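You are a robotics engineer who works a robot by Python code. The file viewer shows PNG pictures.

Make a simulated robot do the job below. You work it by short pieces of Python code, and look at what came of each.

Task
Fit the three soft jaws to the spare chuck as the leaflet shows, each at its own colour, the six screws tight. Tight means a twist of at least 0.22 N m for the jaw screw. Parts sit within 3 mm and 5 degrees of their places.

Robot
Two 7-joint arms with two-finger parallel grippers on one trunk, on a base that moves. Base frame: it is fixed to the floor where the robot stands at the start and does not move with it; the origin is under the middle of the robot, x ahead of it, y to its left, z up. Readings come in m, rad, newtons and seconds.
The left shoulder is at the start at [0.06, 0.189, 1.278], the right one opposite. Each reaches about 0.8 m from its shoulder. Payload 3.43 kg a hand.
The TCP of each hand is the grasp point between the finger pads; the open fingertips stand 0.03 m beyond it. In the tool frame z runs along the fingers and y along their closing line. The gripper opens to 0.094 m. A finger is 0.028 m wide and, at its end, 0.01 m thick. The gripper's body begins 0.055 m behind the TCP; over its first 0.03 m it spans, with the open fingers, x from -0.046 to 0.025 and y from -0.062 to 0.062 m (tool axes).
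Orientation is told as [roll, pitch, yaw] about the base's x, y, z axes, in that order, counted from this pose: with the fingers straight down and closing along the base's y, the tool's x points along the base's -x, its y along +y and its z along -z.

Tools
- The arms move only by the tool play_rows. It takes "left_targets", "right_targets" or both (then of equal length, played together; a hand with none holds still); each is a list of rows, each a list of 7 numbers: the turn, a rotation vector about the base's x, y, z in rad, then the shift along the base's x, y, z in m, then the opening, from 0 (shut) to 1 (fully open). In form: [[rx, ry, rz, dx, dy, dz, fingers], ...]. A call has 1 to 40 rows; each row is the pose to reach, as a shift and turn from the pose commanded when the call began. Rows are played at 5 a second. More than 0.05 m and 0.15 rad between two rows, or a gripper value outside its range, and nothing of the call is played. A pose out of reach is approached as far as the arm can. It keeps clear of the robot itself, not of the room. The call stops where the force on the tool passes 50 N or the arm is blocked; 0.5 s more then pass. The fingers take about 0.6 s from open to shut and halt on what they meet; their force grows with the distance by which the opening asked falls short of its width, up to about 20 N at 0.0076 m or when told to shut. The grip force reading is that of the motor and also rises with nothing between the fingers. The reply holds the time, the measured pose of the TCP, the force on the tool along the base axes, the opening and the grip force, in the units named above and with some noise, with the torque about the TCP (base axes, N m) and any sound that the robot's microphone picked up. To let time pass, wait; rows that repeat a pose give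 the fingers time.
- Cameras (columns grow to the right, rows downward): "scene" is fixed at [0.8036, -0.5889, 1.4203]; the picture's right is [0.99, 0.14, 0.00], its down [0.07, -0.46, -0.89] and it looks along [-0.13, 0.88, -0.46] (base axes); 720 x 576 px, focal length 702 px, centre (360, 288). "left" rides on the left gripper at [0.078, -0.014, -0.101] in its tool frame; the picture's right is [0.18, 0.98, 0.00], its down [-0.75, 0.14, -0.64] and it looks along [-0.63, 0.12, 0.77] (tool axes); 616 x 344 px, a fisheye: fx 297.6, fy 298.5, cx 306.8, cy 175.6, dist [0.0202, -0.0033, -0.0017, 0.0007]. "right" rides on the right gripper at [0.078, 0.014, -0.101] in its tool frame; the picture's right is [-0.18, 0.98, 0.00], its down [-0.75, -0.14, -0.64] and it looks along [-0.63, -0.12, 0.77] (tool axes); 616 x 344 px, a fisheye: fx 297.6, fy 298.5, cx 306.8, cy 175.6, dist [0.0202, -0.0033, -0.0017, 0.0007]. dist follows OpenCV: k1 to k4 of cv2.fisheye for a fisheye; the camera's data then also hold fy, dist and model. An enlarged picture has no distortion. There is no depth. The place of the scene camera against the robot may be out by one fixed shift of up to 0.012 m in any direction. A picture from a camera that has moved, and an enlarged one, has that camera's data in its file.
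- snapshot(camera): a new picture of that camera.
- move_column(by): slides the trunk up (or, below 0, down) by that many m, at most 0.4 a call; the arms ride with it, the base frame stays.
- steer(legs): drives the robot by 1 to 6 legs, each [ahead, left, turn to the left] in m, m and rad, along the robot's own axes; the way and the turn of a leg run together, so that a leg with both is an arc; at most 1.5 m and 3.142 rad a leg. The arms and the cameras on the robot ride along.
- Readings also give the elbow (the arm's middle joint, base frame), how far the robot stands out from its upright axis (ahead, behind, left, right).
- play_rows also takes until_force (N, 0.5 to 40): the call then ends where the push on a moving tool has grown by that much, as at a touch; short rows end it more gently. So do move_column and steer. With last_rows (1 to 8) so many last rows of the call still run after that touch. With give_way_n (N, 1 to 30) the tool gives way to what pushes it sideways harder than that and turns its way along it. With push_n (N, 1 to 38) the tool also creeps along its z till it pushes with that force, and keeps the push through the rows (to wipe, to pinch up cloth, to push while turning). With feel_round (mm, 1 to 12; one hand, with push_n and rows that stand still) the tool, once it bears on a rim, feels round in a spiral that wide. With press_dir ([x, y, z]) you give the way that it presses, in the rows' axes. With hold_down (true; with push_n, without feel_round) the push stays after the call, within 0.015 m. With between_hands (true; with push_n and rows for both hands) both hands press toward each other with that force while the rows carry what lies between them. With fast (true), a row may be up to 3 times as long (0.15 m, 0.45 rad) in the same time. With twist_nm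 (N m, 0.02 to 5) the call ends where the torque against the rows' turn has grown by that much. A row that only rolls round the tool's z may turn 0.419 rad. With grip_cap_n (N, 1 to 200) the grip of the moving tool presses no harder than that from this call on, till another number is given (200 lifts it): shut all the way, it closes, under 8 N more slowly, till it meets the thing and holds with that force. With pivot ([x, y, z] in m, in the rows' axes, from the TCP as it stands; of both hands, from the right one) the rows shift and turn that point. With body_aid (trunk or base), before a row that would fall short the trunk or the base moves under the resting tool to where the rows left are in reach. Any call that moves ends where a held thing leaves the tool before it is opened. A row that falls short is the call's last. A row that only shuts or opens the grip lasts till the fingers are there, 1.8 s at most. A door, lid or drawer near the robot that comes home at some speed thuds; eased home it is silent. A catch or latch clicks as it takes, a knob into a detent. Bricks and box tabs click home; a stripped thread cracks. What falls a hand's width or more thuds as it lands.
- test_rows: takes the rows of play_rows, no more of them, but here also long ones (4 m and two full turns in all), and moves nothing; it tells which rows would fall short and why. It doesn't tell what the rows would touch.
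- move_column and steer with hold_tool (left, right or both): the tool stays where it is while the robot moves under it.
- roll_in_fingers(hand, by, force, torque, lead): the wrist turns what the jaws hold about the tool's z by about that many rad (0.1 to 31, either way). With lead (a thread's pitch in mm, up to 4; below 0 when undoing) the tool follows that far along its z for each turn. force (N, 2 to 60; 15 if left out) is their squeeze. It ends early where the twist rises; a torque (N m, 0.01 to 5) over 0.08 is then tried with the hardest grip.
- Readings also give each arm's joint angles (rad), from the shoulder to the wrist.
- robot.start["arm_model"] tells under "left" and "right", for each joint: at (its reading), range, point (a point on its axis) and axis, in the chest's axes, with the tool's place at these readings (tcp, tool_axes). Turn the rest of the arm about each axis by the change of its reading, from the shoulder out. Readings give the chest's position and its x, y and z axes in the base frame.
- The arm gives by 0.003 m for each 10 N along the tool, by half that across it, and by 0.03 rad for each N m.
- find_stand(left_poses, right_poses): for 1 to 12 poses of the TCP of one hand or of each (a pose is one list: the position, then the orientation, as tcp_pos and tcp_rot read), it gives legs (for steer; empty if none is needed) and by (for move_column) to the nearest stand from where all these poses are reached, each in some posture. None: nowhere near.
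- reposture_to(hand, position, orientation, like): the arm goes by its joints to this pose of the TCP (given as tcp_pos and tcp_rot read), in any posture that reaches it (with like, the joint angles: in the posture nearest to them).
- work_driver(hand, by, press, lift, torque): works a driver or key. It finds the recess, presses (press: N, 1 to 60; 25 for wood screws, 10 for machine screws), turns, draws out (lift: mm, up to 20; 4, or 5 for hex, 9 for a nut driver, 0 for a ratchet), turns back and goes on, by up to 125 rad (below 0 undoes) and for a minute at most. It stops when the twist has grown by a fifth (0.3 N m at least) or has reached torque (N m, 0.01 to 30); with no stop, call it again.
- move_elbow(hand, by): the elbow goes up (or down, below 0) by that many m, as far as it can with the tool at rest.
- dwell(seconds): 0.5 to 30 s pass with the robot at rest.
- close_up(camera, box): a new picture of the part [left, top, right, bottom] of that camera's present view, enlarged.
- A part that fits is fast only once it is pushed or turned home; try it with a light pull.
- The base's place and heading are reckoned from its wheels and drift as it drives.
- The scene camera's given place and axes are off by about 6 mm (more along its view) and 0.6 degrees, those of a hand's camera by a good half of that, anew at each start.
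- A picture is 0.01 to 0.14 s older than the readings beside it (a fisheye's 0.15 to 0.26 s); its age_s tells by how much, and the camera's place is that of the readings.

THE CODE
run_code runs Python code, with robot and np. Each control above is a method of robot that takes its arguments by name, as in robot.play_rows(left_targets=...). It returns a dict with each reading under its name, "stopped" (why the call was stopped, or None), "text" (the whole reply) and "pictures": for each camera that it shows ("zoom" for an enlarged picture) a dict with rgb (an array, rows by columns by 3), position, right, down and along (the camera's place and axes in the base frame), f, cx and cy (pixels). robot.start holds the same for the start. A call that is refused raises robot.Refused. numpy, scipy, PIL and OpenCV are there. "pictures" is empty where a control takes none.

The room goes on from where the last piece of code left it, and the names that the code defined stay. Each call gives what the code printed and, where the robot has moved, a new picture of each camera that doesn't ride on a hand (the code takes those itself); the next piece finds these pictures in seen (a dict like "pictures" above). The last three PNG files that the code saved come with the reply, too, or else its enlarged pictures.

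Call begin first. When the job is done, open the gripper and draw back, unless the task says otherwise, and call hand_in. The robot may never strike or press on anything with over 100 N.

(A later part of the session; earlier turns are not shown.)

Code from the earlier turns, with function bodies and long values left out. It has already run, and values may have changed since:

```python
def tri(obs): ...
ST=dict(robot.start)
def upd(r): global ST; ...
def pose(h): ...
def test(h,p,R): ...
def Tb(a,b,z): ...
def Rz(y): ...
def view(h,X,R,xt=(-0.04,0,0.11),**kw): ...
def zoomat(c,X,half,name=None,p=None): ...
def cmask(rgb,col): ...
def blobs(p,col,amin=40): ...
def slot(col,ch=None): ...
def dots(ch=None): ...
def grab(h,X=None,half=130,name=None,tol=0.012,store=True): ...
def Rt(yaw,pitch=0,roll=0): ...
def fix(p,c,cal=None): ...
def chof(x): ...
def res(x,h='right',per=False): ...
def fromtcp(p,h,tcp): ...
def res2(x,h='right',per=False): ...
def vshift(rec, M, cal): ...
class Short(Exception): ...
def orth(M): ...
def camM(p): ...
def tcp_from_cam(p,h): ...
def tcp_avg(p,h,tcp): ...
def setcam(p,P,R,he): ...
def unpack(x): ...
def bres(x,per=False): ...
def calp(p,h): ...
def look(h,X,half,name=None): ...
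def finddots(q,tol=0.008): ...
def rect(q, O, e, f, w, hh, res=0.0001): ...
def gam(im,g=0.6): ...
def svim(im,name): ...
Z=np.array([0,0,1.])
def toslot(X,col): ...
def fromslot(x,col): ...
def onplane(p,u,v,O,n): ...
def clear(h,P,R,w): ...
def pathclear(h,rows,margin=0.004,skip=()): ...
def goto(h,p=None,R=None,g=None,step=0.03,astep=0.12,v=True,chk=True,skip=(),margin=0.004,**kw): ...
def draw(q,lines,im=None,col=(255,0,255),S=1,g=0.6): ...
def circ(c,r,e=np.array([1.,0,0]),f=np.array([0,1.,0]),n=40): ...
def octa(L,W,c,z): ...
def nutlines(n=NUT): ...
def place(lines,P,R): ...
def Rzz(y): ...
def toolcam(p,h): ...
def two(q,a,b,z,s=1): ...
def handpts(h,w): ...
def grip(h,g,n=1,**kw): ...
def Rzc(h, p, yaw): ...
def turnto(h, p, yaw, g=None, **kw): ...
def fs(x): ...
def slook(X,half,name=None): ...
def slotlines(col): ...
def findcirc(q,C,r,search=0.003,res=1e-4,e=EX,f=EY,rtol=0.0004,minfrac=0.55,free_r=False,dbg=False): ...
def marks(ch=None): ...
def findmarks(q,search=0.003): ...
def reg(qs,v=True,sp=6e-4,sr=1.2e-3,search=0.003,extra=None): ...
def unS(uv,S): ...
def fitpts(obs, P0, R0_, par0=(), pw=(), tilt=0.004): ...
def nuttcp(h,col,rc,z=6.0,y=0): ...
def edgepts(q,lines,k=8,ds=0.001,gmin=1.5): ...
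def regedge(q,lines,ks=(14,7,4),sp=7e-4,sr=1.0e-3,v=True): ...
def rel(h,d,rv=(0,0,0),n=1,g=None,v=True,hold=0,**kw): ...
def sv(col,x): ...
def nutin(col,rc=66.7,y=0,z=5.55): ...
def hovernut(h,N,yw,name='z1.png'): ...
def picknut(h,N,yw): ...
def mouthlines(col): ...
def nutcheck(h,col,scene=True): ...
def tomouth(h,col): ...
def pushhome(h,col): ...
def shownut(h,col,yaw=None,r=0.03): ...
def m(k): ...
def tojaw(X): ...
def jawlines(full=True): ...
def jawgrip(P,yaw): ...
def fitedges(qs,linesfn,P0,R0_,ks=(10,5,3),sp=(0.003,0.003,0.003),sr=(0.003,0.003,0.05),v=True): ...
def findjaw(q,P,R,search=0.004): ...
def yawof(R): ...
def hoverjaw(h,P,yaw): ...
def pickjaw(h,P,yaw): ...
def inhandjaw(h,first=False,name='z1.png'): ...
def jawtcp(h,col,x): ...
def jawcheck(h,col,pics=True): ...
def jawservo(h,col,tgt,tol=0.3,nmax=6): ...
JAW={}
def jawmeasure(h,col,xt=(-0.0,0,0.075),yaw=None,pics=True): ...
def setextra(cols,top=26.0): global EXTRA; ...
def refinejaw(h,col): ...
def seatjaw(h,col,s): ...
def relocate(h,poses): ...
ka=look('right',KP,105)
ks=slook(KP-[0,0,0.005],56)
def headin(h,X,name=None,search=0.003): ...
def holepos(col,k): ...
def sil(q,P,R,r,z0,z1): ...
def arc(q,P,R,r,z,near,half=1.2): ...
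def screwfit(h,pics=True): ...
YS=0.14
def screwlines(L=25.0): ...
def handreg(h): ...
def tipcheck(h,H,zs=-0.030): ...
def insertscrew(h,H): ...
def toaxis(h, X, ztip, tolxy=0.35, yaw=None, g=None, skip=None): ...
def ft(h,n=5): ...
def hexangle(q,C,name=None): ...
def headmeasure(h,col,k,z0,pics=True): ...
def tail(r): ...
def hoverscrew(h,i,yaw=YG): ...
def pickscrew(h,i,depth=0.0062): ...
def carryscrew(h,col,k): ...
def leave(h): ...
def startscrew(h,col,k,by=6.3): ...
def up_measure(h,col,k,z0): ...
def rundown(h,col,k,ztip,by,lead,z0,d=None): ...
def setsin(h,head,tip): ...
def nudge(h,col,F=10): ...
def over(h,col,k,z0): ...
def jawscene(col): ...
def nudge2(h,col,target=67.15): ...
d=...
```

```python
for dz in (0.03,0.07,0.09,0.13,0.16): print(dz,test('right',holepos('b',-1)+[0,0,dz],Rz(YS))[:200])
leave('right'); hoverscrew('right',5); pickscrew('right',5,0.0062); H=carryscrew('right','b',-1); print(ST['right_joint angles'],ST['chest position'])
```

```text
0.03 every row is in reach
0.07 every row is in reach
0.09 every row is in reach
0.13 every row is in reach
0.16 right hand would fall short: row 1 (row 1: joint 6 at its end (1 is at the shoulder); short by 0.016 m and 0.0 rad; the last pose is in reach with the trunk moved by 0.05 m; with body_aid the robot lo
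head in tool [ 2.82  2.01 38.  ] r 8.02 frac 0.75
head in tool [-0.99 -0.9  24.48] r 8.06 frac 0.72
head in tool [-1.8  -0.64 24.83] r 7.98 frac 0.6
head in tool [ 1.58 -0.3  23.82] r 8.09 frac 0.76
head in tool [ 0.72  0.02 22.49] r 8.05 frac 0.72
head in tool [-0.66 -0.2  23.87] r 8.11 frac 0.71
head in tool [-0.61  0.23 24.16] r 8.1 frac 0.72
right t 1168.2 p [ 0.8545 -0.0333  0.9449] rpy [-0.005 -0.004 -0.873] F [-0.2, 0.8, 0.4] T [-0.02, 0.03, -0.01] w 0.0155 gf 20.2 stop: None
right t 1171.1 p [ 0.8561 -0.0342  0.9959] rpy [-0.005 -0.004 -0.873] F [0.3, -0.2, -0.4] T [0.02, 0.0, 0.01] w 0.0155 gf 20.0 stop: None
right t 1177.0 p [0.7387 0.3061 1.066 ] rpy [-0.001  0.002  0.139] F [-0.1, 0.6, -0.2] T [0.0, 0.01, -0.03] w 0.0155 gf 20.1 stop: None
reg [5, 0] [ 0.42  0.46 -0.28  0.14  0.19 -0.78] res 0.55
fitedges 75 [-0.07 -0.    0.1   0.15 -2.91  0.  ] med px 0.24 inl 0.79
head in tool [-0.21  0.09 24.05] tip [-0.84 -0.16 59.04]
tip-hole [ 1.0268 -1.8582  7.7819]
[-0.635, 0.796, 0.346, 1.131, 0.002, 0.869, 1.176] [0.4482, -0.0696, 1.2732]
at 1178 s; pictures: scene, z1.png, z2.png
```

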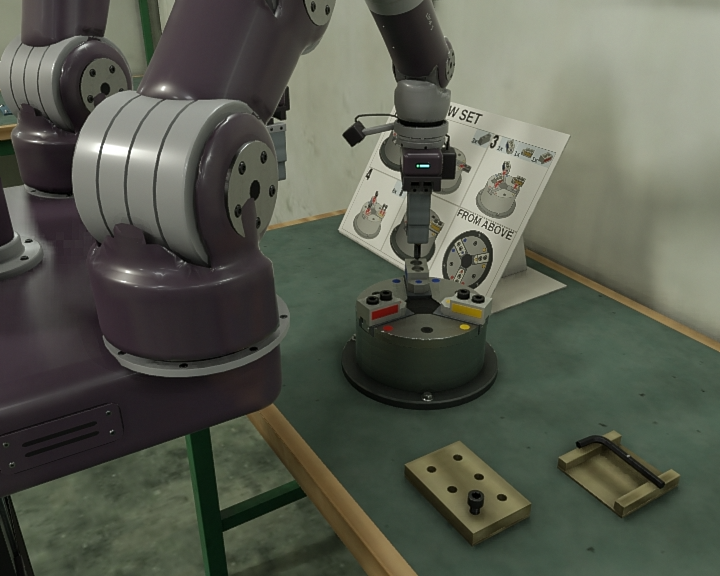

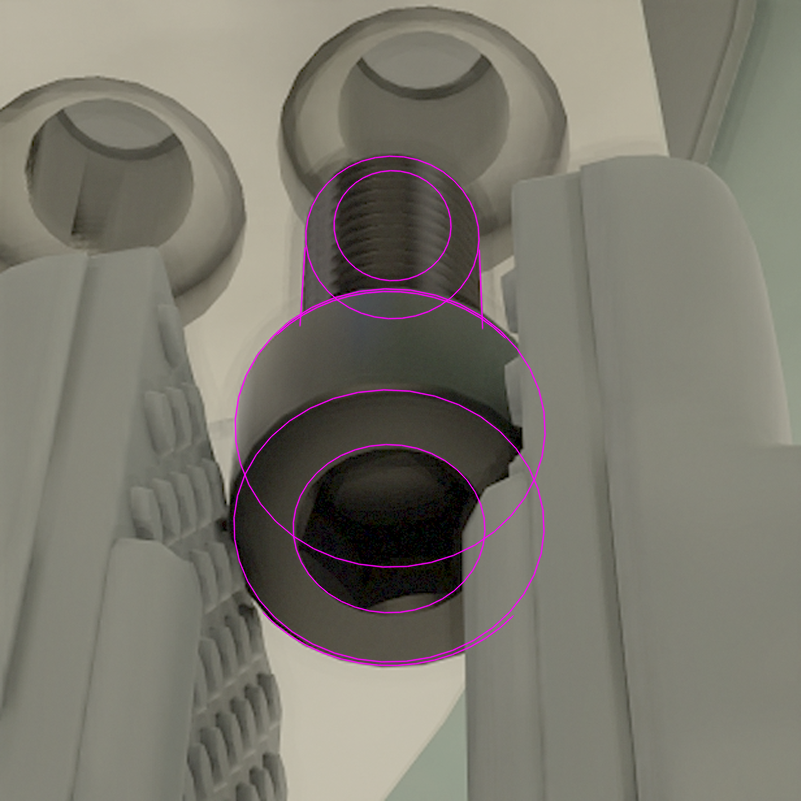

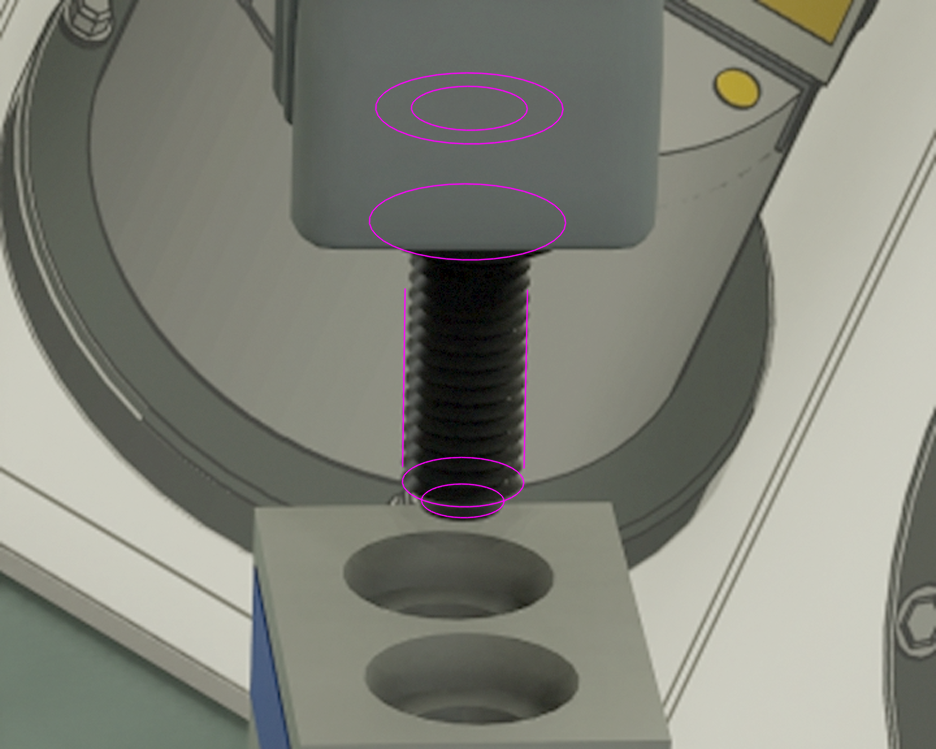

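```python
d=startscrew('right','b',-1)
if d[2]<11: d,st=rundown('right','b',-1,4.8,12.6,1.5,d[2]-3,d)
```

```text
marks 5 tip-hole [ 1.02 -1.86  7.79] axis-hole [ 0.21 -1.78 40.84] F [0.3, -0.2, -0.6] tilt [-0.0012 -0.001 ]
marks 5 tip-hole [0.43 0.23 1.38] axis-hole [-0.38  0.32 34.42] F [-0.2, -0.1, -0.2] tilt [-0.0012 -0.0017]
right t 1180.8 p [0.739  0.3088 1.0483] rpy [-0.001  0.002  0.139] F [0.5, -0.1, -0.7] T [-0.02, -0.05, 0.0] w 0.0155 gf 19.6 stop: None
marks 6 tip-hole [ 0.79 -0.48 -9.04] axis-hole [ 0.   -0.39 24.01] F [0.7, 0.0, 0.3] tilt [-0.0019 -0.0017]
right t 1184.5 p [0.7373 0.3109 1.0343] rpy [-0.003  0.     0.139] F [2.5, -1.3, 0.2] T [-0.02, -0.06, -0.01] w 0.0155 gf 20.0 stop: stopped in row 12 (right hand): the force on the tool changed by as much as was asked; the commanded pose now lies on the row's line, as far along as the tool got
marks 5 tip-hole [ -0.37  -0.07 -23.17] axis-hole [-1.19  0.07  9.87] F [0.1, -0.4, 0.7] tilt [-0.001 -0.003]
marks 4 tip-hole [ -0.34  -0.11 -23.16] axis-hole [-1.18  0.02  9.89] F [0.1, -0.4, 0.7] tilt [-0.0002 -0.0027]
right t 1186.2 p [0.7382 0.3083 1.0346] rpy [-0.001  0.004  0.139] F [-1.4, 1.1, 2.4] T [0.06, 0.07, 0.01] w 0.0155 gf 19.8 stop: None
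marks 5 tip-hole [  0.61  -0.22 -23.23] axis-hole [-0.11 -0.17  9.81] F [-1.9, 0.6, 2.5] tilt [-0.0041 -0.0003]
right t 1187.6 p [0.7382 0.3083 1.0346] rpy [-0.001  0.004  0.139] F [-1.7, -1.4, 2.4] T [0.01, 0.02, 0.01] w 0.0155 gf 19.8 stop: None
marks 4 tip-hole [  0.57  -0.17 -23.02] axis-hole [-0.17 -0.08 10.03] F [-1.7, -1.4, 2.4] tilt [-0.0033 -0.0016]
fingers rolled: 6.301
strokes: 3
marks 4 tip-hole [  1.46  -0.87 -24.16] axis-hole [ 0.69 -0.66  8.88] F [0.3, 0.3, -0.3] tilt [-0.0023 -0.0049]
b -1 head-hole [ 0.08 -0.26 10.09] jaw [67.11 -0.06 26.01] yaw -0.0017
   hex corner at 41.1 deg (strength 0.12)
axis error [0.29 0.16 0.19] marks 3 iters 2
fingers rolled: 12.601
strokes: 5
tips-hole [-0.11  0.29  2.68]
b -1 head-hole [-0.09 -0.17  7.17] jaw [67.25 -0.02 26.01] yaw -0.0031
   hex corner at 5.6 deg (strength 0.09)
at 1262 s; pictures: scene, z1.png, z2.png
```

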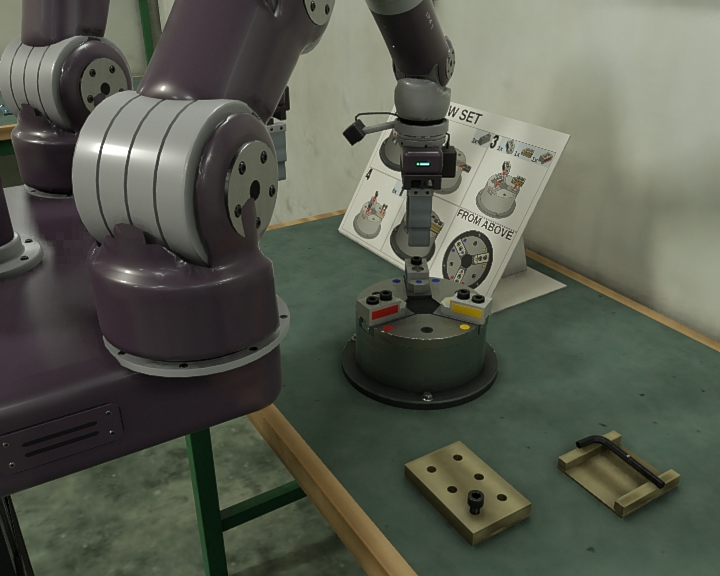

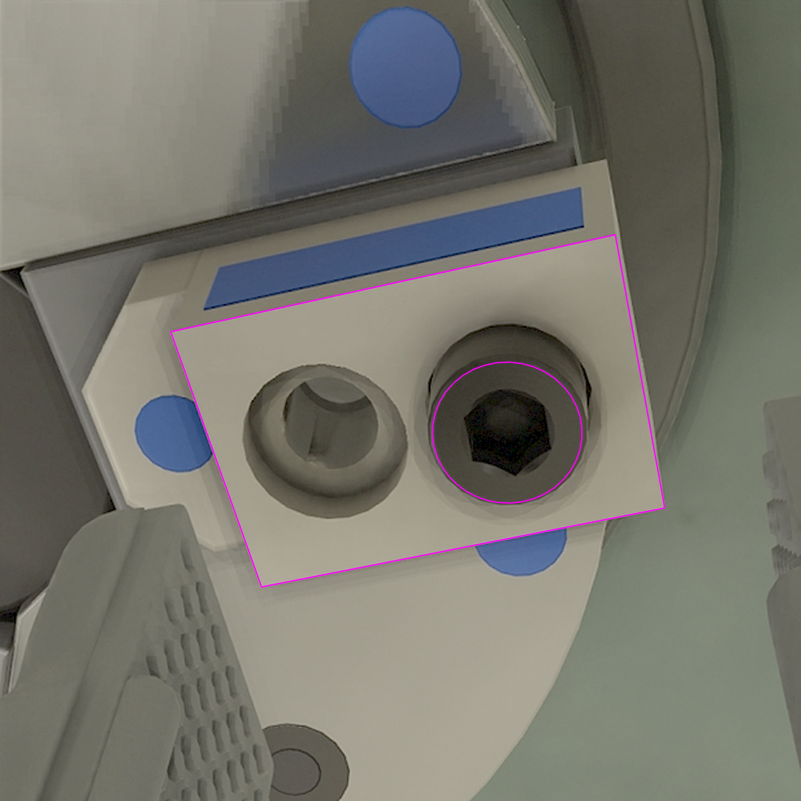

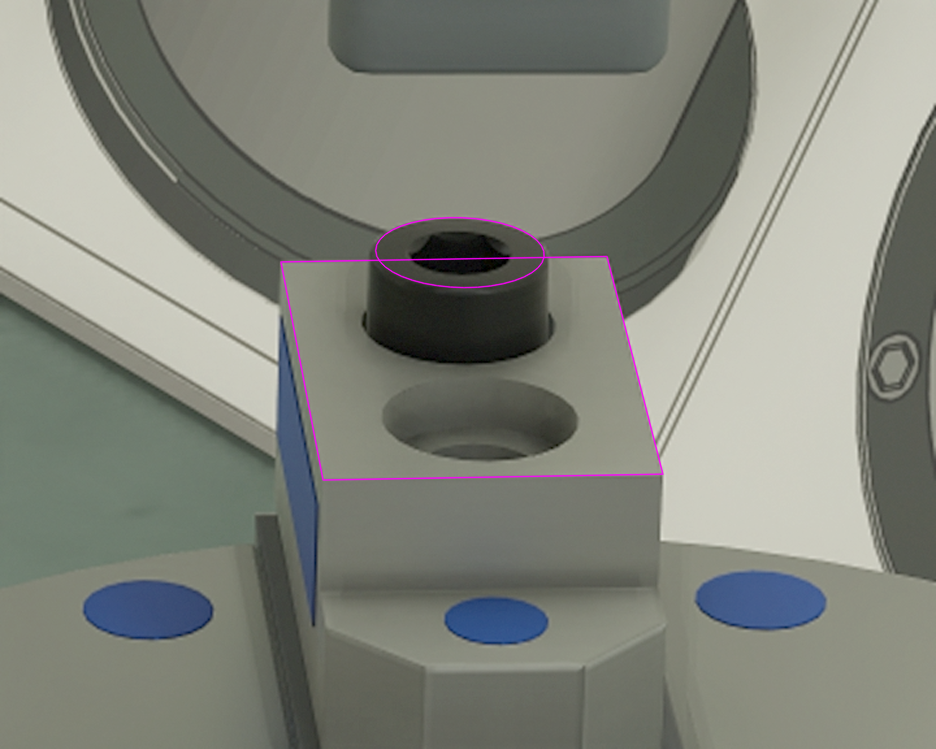

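```python
d,st=rundown('right','b',-1,2.4,14,1.0,5.2,d*2)
if JAW['b'][0][0]<67.8 and d[2]<5.3:
    leave('right'); hoverscrew('right',4); pickscrew('right',4,0.0055); H=carryscrew('right','b',1)
```

```text
axis error [-0.45  0.05  0.44] marks 3 iters 5
fingers rolled: 11.746
strokes: 6
stopped: the twist at the wrist rose to the torque asked for
tips-hole [ 0.21 -0.45  1.98]
b -1 head-hole [0.11 0.09 5.01] jaw [67.19  0.24 26.02] yaw -0.0039
   hex corner at 50.6 deg (strength 0.11)
head in tool [ 0.07  2.3  39.68] r 8.04 frac 0.72
head in tool [ 0.48 -0.78 25.92] r 8.05 frac 0.72
head in tool [-0.94 -0.07 24.67] r 8.07 frac 0.67
head in tool [ 0.52 -0.55 24.3 ] r 8.05 frac 0.71
head in tool [ 0.46 -0.46 24.65] r 8.05 frac 0.67
head in tool [ 0.05  0.69 23.88] r 8.05 frac 0.68
head in tool [-0.57 -0.66 24.57] r 7.85 frac 0.58
right t 1341.7 p [ 0.8269 -0.0567  0.945 ] rpy [-0.007 -0.002 -0.868] F [-0.1, -0.1, 1.6] T [-0.01, -0.01, -0.01] w 0.0154 gf 19.5 stop: None
right t 1344.7 p [ 0.8255 -0.0551  0.9971] rpy [-0.005 -0.002 -0.868] F [-0.1, -0.7, -0.8] T [-0.02, -0.02, 0.0] w 0.0154 gf 19.7 stop: None
right t 1350.1 p [0.7424 0.2871 1.0681] rpy [-0.001 -0.002  0.142] F [-0.3, 0.3, -0.5] T [0.0, -0.03, 0.0] w 0.0154 gf 20.0 stop: None
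reg [5, 0] [ 0.89  0.32 -0.22  0.26 -0.2  -0.97] res 0.55
fitedges 75 [-0.07 -0.05  0.05  2.02 -2.95  0.  ] med px 0.5 inl 0.79
head in tool [-0.29  0.06 25.09] tip [-1.2   0.69 60.07]
tip-hole [ 2.6905 -0.1883  9.1847]
at 1351 s; pictures: scene, z1.png, z2.png
```

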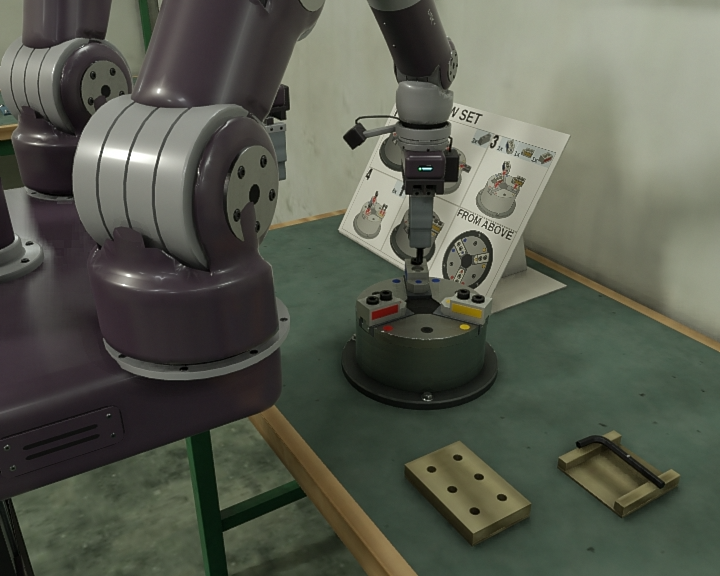

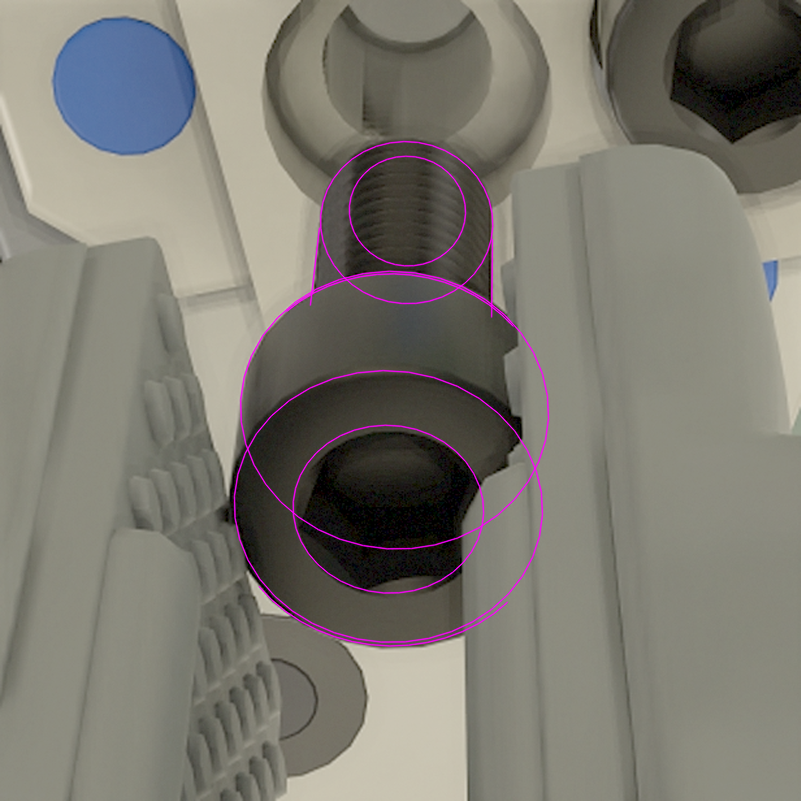

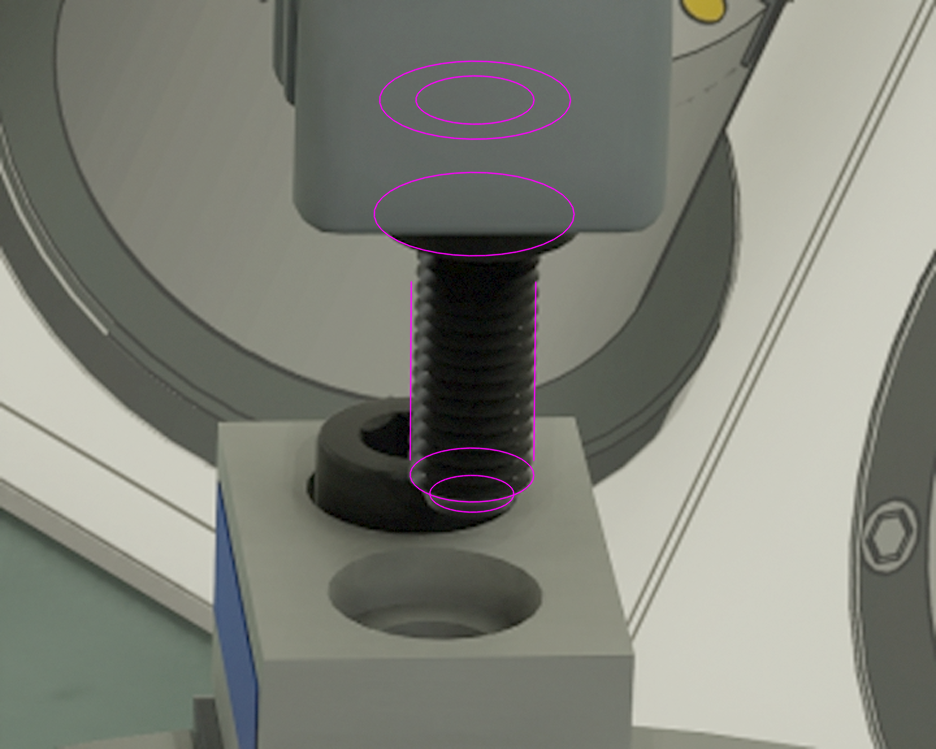

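```python
d=startscrew('right','b',1)
if d[2]<11.6: d,st=rundown('right','b',1,6.4,11,0.5,d[2]-2.5,d)
```

```text
marks 5 tip-hole [ 2.69 -0.19  9.19] axis-hole [ 1.53 -1.03 43.26] F [0.2, 0.2, 0.0] tilt [ 0.0022 -0.0002]
marks 6 tip-hole [-0.71 -1.49  0.77] axis-hole [-1.88 -2.34 34.84] F [-0.8, -0.1, 0.4] tilt [ 0.0023 -0.0001]
marks 5 tip-hole [ 0.98 -0.26  1.58] axis-hole [-0.18 -1.09 35.66] F [-0.6, -0.1, -0.5] tilt [ 0.0021 -0.0006]
marks 5 tip-hole [-0.25 -0.62  1.51] axis-hole [-1.4  -1.46 35.59] F [0.1, 0.2, -0.2] tilt [ 0.002  -0.0003]
right t 1358.0 p [0.7407 0.29   1.048 ] rpy [-0.001  0.     0.142] F [-0.3, 0.2, -0.1] T [-0.01, 0.02, 0.0] w 0.0154 gf 19.4 stop: None
marks 5 tip-hole [ 0.87  1.12 -9.13] axis-hole [-0.28  0.34 24.94] F [0.1, -0.3, -0.3] tilt [ 0.0018 -0.002 ]
right t 1361.7 p [0.7401 0.2887 1.0362] rpy [-0.001  0.     0.142] F [-0.5, -0.8, -0.1] T [-0.04, 0.02, 0.0] w 0.0153 gf 19.9 stop: stopped in row 12 (right hand): the force on the tool changed by as much as was asked; the commanded pose now lies on the row's line, as far along as the tool got
marks 5 tip-hole [  0.22   0.52 -22.39] axis-hole [-0.89 -0.25 11.69] F [-1.9, -1.6, -0.5] tilt [ 0.0004 -0.0024]
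marks 5 tip-hole [  0.22   0.52 -22.39] axis-hole [-0.89 -0.25 11.68] F [-1.9, -1.6, -0.5] tilt [ 0.0004 -0.0024]
right t 1363.7 p [0.7402 0.2888 1.0362] rpy [-0.001  0.     0.142] F [-0.9, -2.2, 0.4] T [-0.04, 0.02, -0.01] w 0.0153 gf 20.2 stop: stopped in row 4 (right hand): the force on the tool changed by as much as was asked; the commanded pose now lies on the row's line, as far along as the tool got
marks 5 tip-hole [  0.25   0.63 -22.32] axis-hole [-0.92 -0.27 11.75] F [1.7, -0.2, 0.2] tilt [0.0023 0.0015]
right t 1365.0 p [0.7402 0.2886 1.0362] rpy [0.001 0.    0.142] F [-1.4, 1.2, 3.3] T [0.07, 0.07, 0.0] w 0.0153 gf 20.4 stop: None
marks 5 tip-hole [  0.23   0.6  -22.36] axis-hole [-0.89 -0.3  11.71] F [-1.4, 1.2, 3.3] tilt [0.0007 0.0015]
fingers rolled: 6.301
strokes: 3
marks 6 tip-hole [  1.31   0.81 -23.15] axis-hole [ 0.55  0.19 10.94] F [-0.1, -0.4, 0.2] tilt [-0.0099 -0.006 ]
b 1 head-hole [-0.38  0.1  11.96] jaw [67.13  0.3  26.02] yaw -0.004
   hex corner at 40.3 deg (strength 0.09)
at 1392 s; pictures: scene, z1.png, z2.png
```

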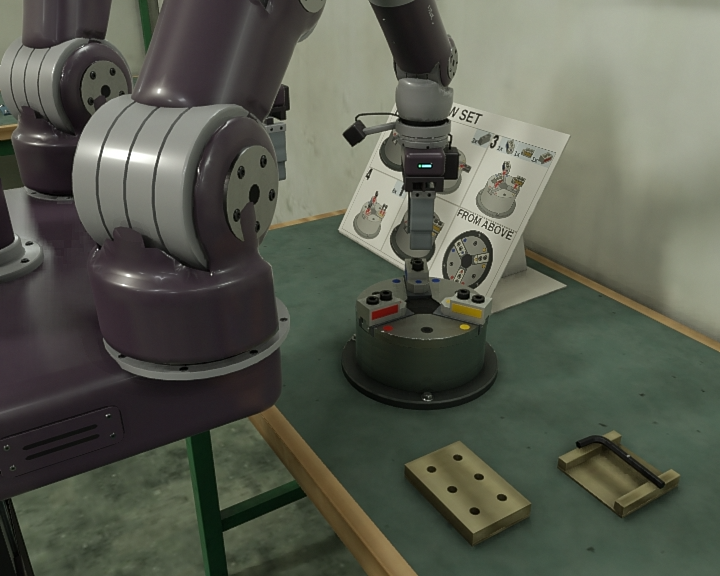

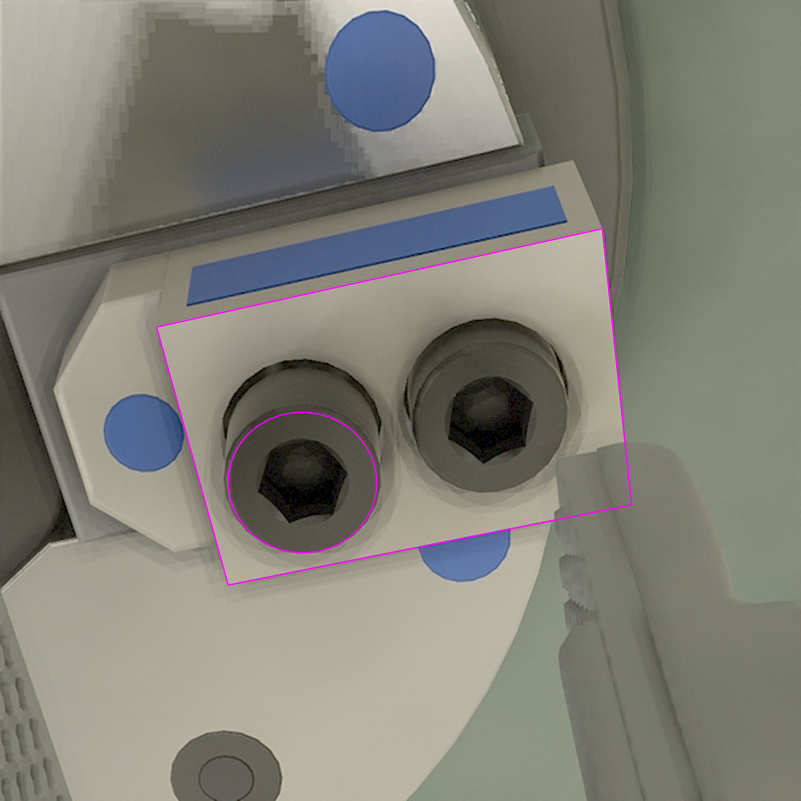

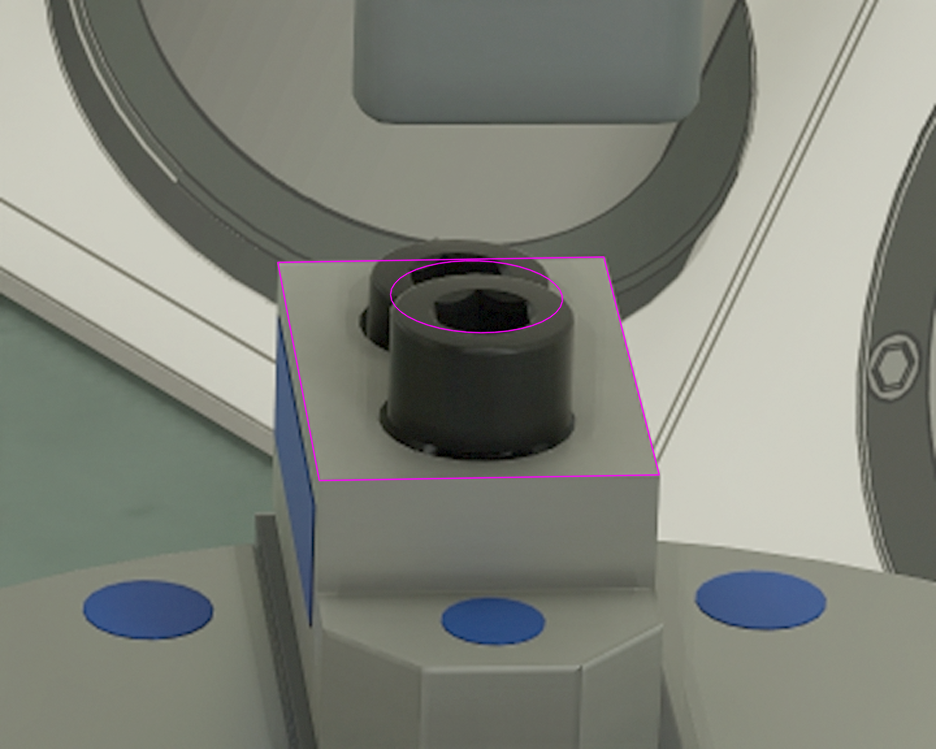

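```python
def _hm(h,col,k,z0,pics=True):
    H=holepos(col,k); P,R=pose(h)
    qa=look(h,P+R@[0.0,0,0.06],172); q=look(h,fromslot(JAW[col][0],col),62); qa,q=reg([qa,q],v=False)
    sn=slook(fromslot(JAW[col][0],col),24); qs=[q,sn]
    Pj,Rj=fitedges(qs,lambda i:jawlines(False)[:1],fromslot(JAW[col][0],col),JAW[col][1],ks=(10,5,3),sp=(0.002,0.002,0.0003),sr=(0.003,0.003,0.03),v=False)
    JAW[col]=(toslot(Pj,col),Rj); H=holepos(col,k)
    Ps=H+[0,0,z0/1000]; Rs=np.eye(3)
    L=[[arc(qq,Ps,Rs,8,-0.3,False,1.4)]+sil(qq,Ps,Rs,8,-1,-4.5) for qq in qs]; L[1]+=[arc(sn,Ps,Rs,7.7,-0.1,True,1.2)]
    Ps,Rs=fitedges(qs,lambda i:L[i],Ps,Rs,ks=(8,4,3),sp=(0.0005,0.0005,0.001),sr=(0.002,0.002,0.001),v=False)
    d=(Ps-H)*1000; print(col,k,'head-hole',np.round(d,2),'jaw',np.round(JAW[col][0],2),'yaw',round(float((yawof(Rj)-slot(col)[2])%(2*np.pi)-np.pi),4))
    if pics:
        Ls=place(screwlines()[:1],Ps,Rs)+place(jawlines(False)[:1],Pj,Rj)
        svim(draw(q,Ls,S=1.3,g=0.5),'z1.png'); svim(draw(sn,Ls,S=1.3,g=0.6),'z2.png')
    return d
d=headmeasure('right','b',1,10.7)
d,st=rundown('right','b',1,6.4,11,0.5,8.2,d)
```

```text
b 1 head-hole [ 0.1   0.04 10.74] jaw [67.13  0.3  26.01] yaw -0.0039
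   hex corner at 40.2 deg (strength 0.12)
axis error [0.23 0.   0.03] marks 6 iters 2
fingers rolled: 10.996
strokes: 5
tips-hole [0.04 1.04 4.93]
b 1 head-hole [0.17 0.08 8.21] jaw [67.15  0.26 26.01] yaw -0.0042
   hex corner at 37.9 deg (strength 0.11)
at 1443 s; pictures: scene, z1.png, z2.png
```

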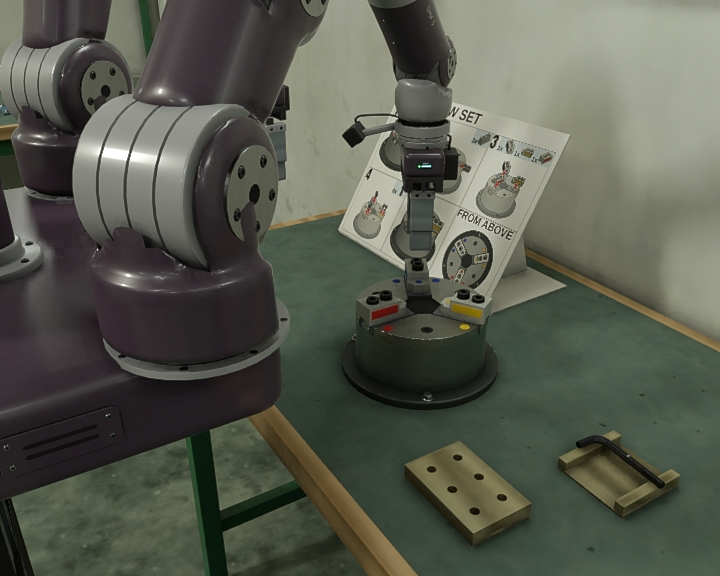

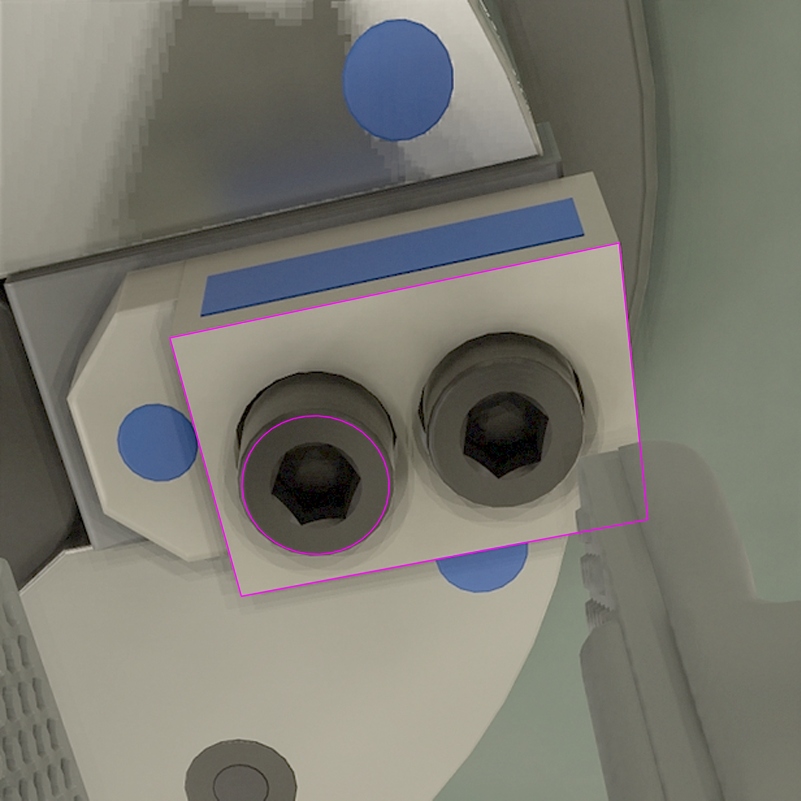

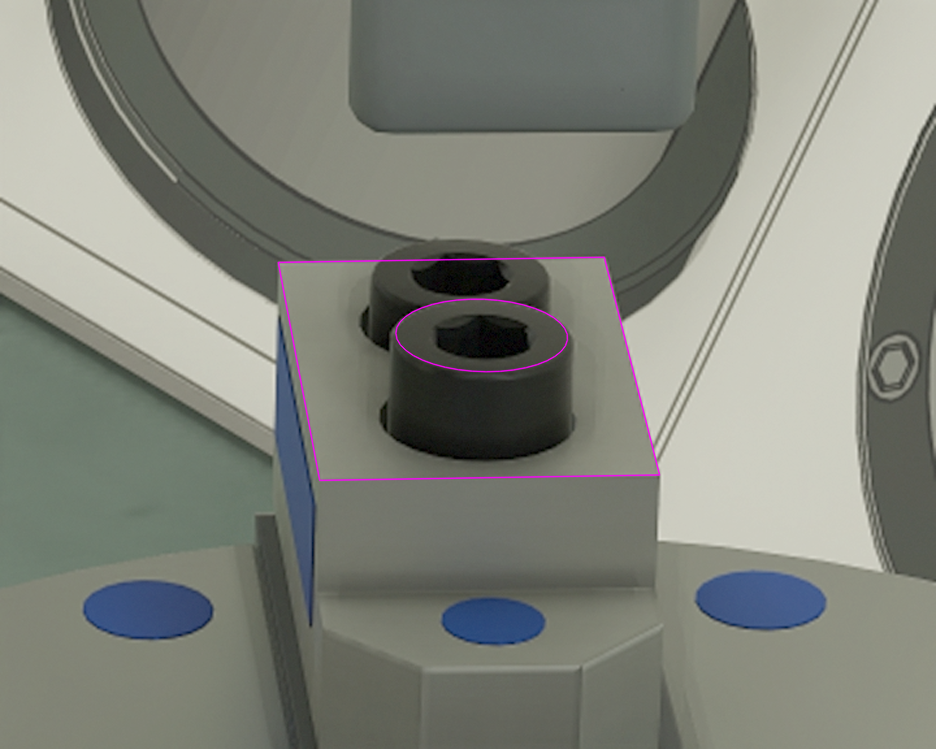

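```python
leave('right')
KT=tri([(ka,*unS((282,424),1.4)),(ks,*unS((729,523),1.4))]); KS=tri([(ka,*unS((677,118),1.4)),(ks,*unS((125,229),1.4))]); KL=tri([(ka,*unS((496,365),1.4)),(ks,*unS((485,309),1.4))])
print(KT,KS,KL)
for a,b in [((366,543),(859,447)),((411,527),(796,403)),((739,406),(381,124)),((688,425),(436,162)),((165,149),(447,683)),((222,123),(392,632))]:
    print(tri([(ka,*unS(a,1.4)),(ks,*unS(b,1.4))]))
u=KL[0]-KT[0]; u[2]=0; u/=np.linalg.norm(u); v=np.cross(Z,u); d=KS[0]-KT[0]; print(u,d@u,d@v,(KL[0]-KT[0])@u)
```

```text
(array([1.0208, 0.003 , 0.9   ]), [0.00031700595512349514, 0.0003170059551237022]) (array([0.9425, 0.0592, 0.899 ]), [0.00014520674881395124, 0.00014520674881394978]) (array([0.9934, 0.0423, 0.9033]), [0.0002416992169463403, 0.00024169921694634555])
(array([1.046 , 0.0282, 0.8952]), [0.00040763093935181966, 0.0004076309393516819])
(array([1.039 , 0.0373, 0.8947]), [0.00019738059057784383, 0.00019738059057800814])
(array([0.9887, 0.0975, 0.8945]), [6.743455306079683e-05, 6.743455306065176e-05])
(array([0.9959, 0.0887, 0.8946]), [0.00022863471141988835, 0.00022863471141993654])
(array([ 0.9767, -0.0292,  0.8943]), [0.000564018695982436, 0.0005640186959825893])
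(array([ 0.97  , -0.0199,  0.894 ]), [0.0002574769332313182, 0.0002574769332312222])
[-0.5715  0.8206  0.    ] 0.09079791776762107 0.03209816968473612 0.04781348014393105
at 1446 s; pictures: scene
```

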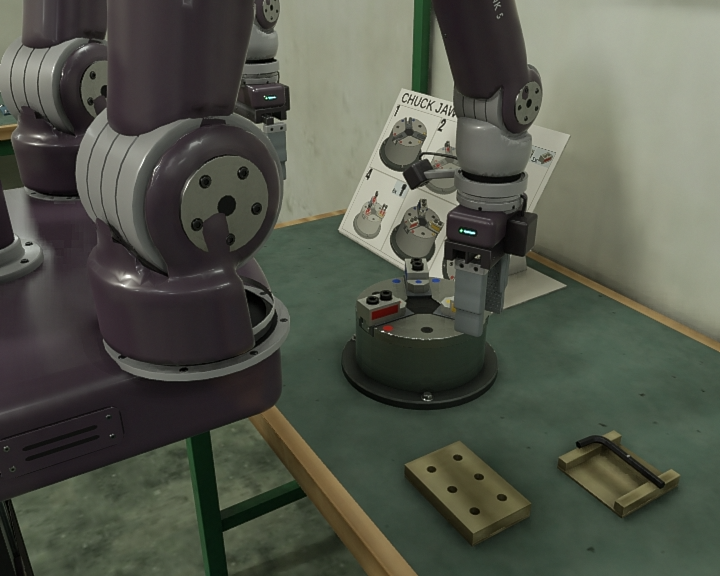

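```python
KU=u.copy(); KV=v.copy(); KTIP=KT[0].copy(); KTIP[2]=0.8994
goto('right',[0.80,0.12,1.10],Rz(0.6),v=False)
r=upd(robot.move_column(by=0.09)); print(ST['chest position'])
def shoulder(h): return np.array(ST['chest position'])+np.array(ST['chest axes']).T@np.array([0.058,0.189 if h=='left' else -0.189,0])
SR=shoulder('right'); PSI=1.38; dA=np.array([np.cos(PSI),np.sin(PSI),0]); print(SR,shoulder('left'))
PA=np.array([SR[0],SR[1],1.17])+0.50*dA; RA=Rt(PSI,-np.pi/2)
PA0=np.array([SR[0],SR[1],1.15])+0.34*dA
goto('right',PA0,Rz(PSI)); print(ST['right_joint angles'])
print(test('right',PA,RA))
goto('right',PA,RA); print(ST['right_joint angles'],ST['chest position'])
RB=Rz(PSI+np.pi/2); PB=PA+0.022*dA+[0,0,0.054]
print(test('left',PB+[0,0,0.05],RB),test('left',PB,RB))
```

```text
[0.4484, -0.0687, 1.3617]
[ 0.6125 -0.1789  1.3618] [0.3744 0.1146 1.3614]
right t 1451.6 p [0.6758 0.155  1.1492] rpy [-0.001  0.003  1.381] F [-0.2, -1.2, 0.6] T [-0.02, 0.01, -0.02] w 0.0466 gf 0.0 stop: None
[-0.703, 0.257, 0.67, 1.752, 0.0, 0.463, 0.002]
every row is in reach
right t 1456.0 p [0.7092 0.3105 1.1713] rpy [ 2.307 -1.565 -0.923] F [0.9, 0.0, 0.2] T [0.01, 0.03, 0.02] w 0.0466 gf 0.0 stop: None
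[-0.693, 0.927, 0.586, 1.733, -0.01, -1.679, 0.002] [0.4465, -0.0696, 1.3743]
every row is in reach every row is in reach
at 1456 s; pictures: scene
```

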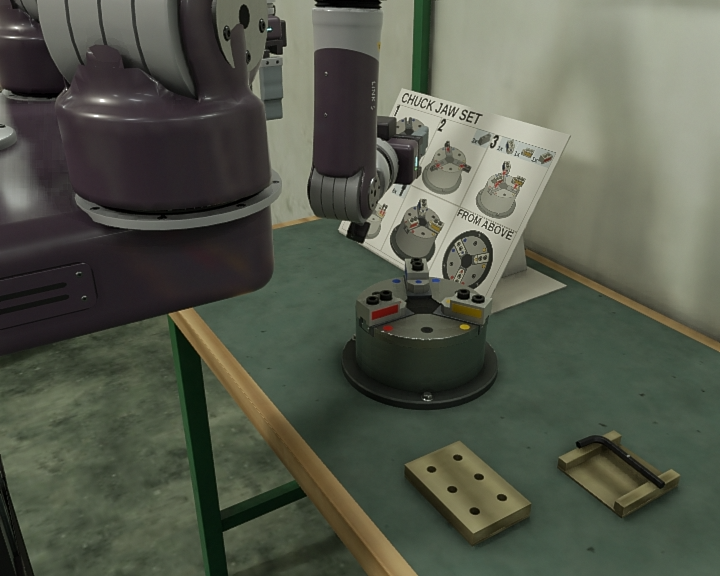

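```python
goto('right',PA0,Rz(PSI)); print(ST['right_joint angles'])
YK=np.arctan2(KU[1],KU[0]); GK=KTIP+0.033*KU
turnto('right',[0.95,0.05,1.10],YK,g=0.27,v=False)
upd(robot.move_column(by=-0.07))
goto('right',GK+[0,0,0.055],Rz(YK),step=0.015); upd(robot.dwell(seconds=0.6)); print(ST['right_joint angles'],ST['chest position'])
def keylines(Lk=91.0,Sk=32.0,rb=12.0):
    # key frame: origin at the long tip, x along the long leg, y along the short leg
    def path(off,z):
        a=np.linspace(0,np.pi/2,8)
        return [(0,-off,z)]+[(Lk-rb+(rb+off)*np.sin(t),rb-(rb+off)*np.cos(t),z) for t in a]+[(Lk+off,Sk,z)]
    hx=[(4,2.31),(0,4.62),(-4,2.31),(-4,-2.31),(0,-4.62),(4,-2.31),(4,2.31)]
    return [np.array(l)/1000 for l in [path(4,2.31),path(-4,2.31),path(0,4.62),[(0,y,z) for y,z in hx],[(Lk+y,Sk,z) for y,z in hx],path(4,-2.31),path(-4,-2.31)]]
RK=np.stack([KU,KV,Z],1)
q=look('right',KTIP+0.04*KU,125); svim(draw(q,place(keylines()[:5],KTIP,RK),S=1.4,g=0.5),'z1.png')
```

```text
right t 1459.2 p [0.6766 0.1536 1.1495] rpy [0.005 0.002 1.386] F [-0.1, -0.6, -0.3] T [-0.05, 0.0, -0.01] w 0.0466 gf 0.0 stop: None
[-0.698, 0.569, 0.185, 2.059, 0.017, 0.328, -0.023]
right t 1465.5 p [1.0015 0.0306 0.9519] rpy [ 0.001 -0.002  2.179] F [0.2, -1.2, 0.2] T [0.01, -0.01, 0.03] w 0.0259 gf 0.1 stop: None
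[0.185, 1.105, 0.15, 1.484, 0.009, 0.4, -1.689] [0.4494, -0.0703, 1.3059]
at 1466 s; pictures: scene, z1.png
```

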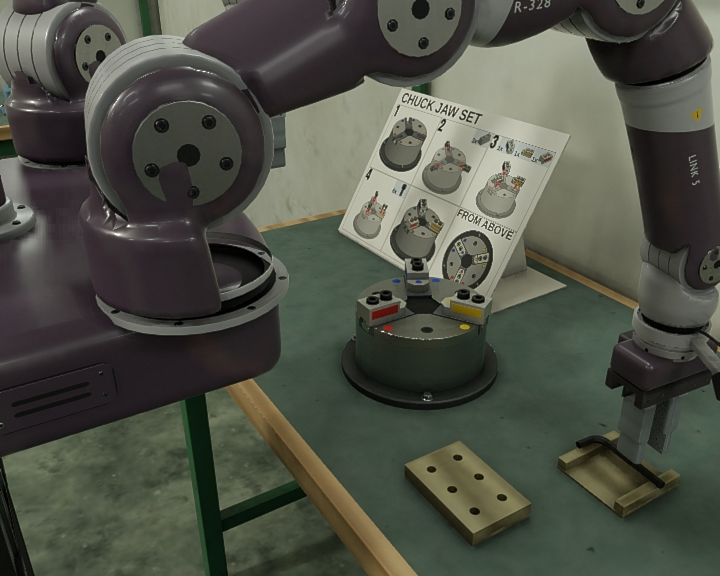

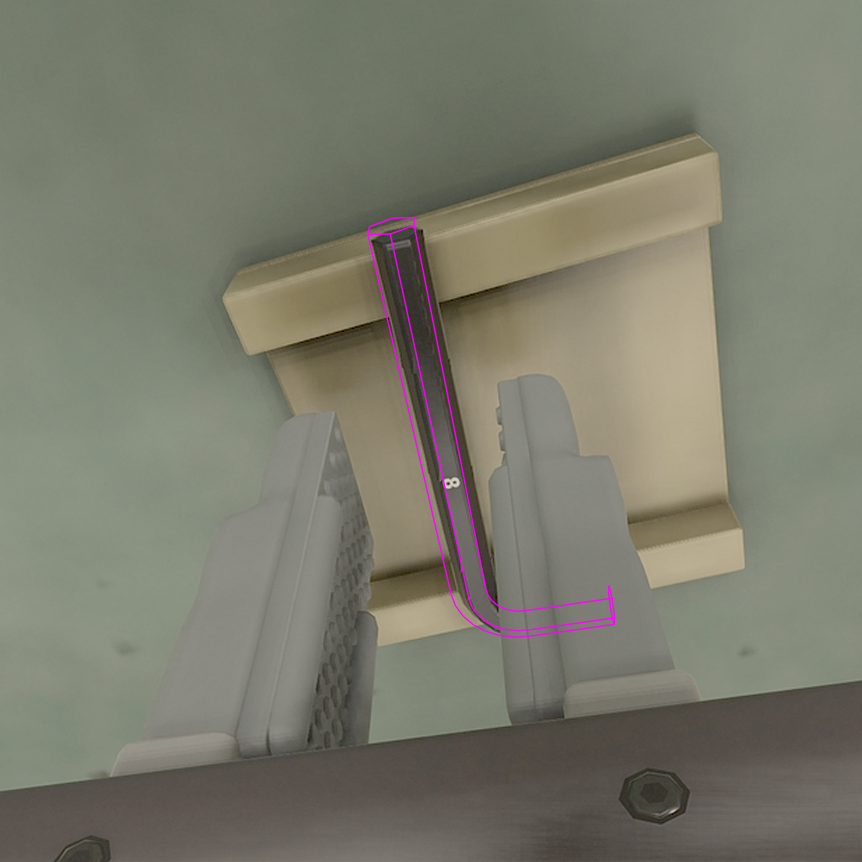

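```python
q1=look('right',KTIP+0.006*KU,28); svim(draw(q1,[],S=1.3,g=0.45),'z1.png')
sk=slook(KTIP,10); svim(draw(sk,[],S=1.0,g=0.45),'z2.png')
sk2=slook(KS[0]+0.012*np.array([0.8,0.57,0]),18); svim(draw(sk2,[],S=1.2,g=0.45),'z3.png')
```

```text
at 1466 s; pictures: z1.png, z2.png, z3.png
```

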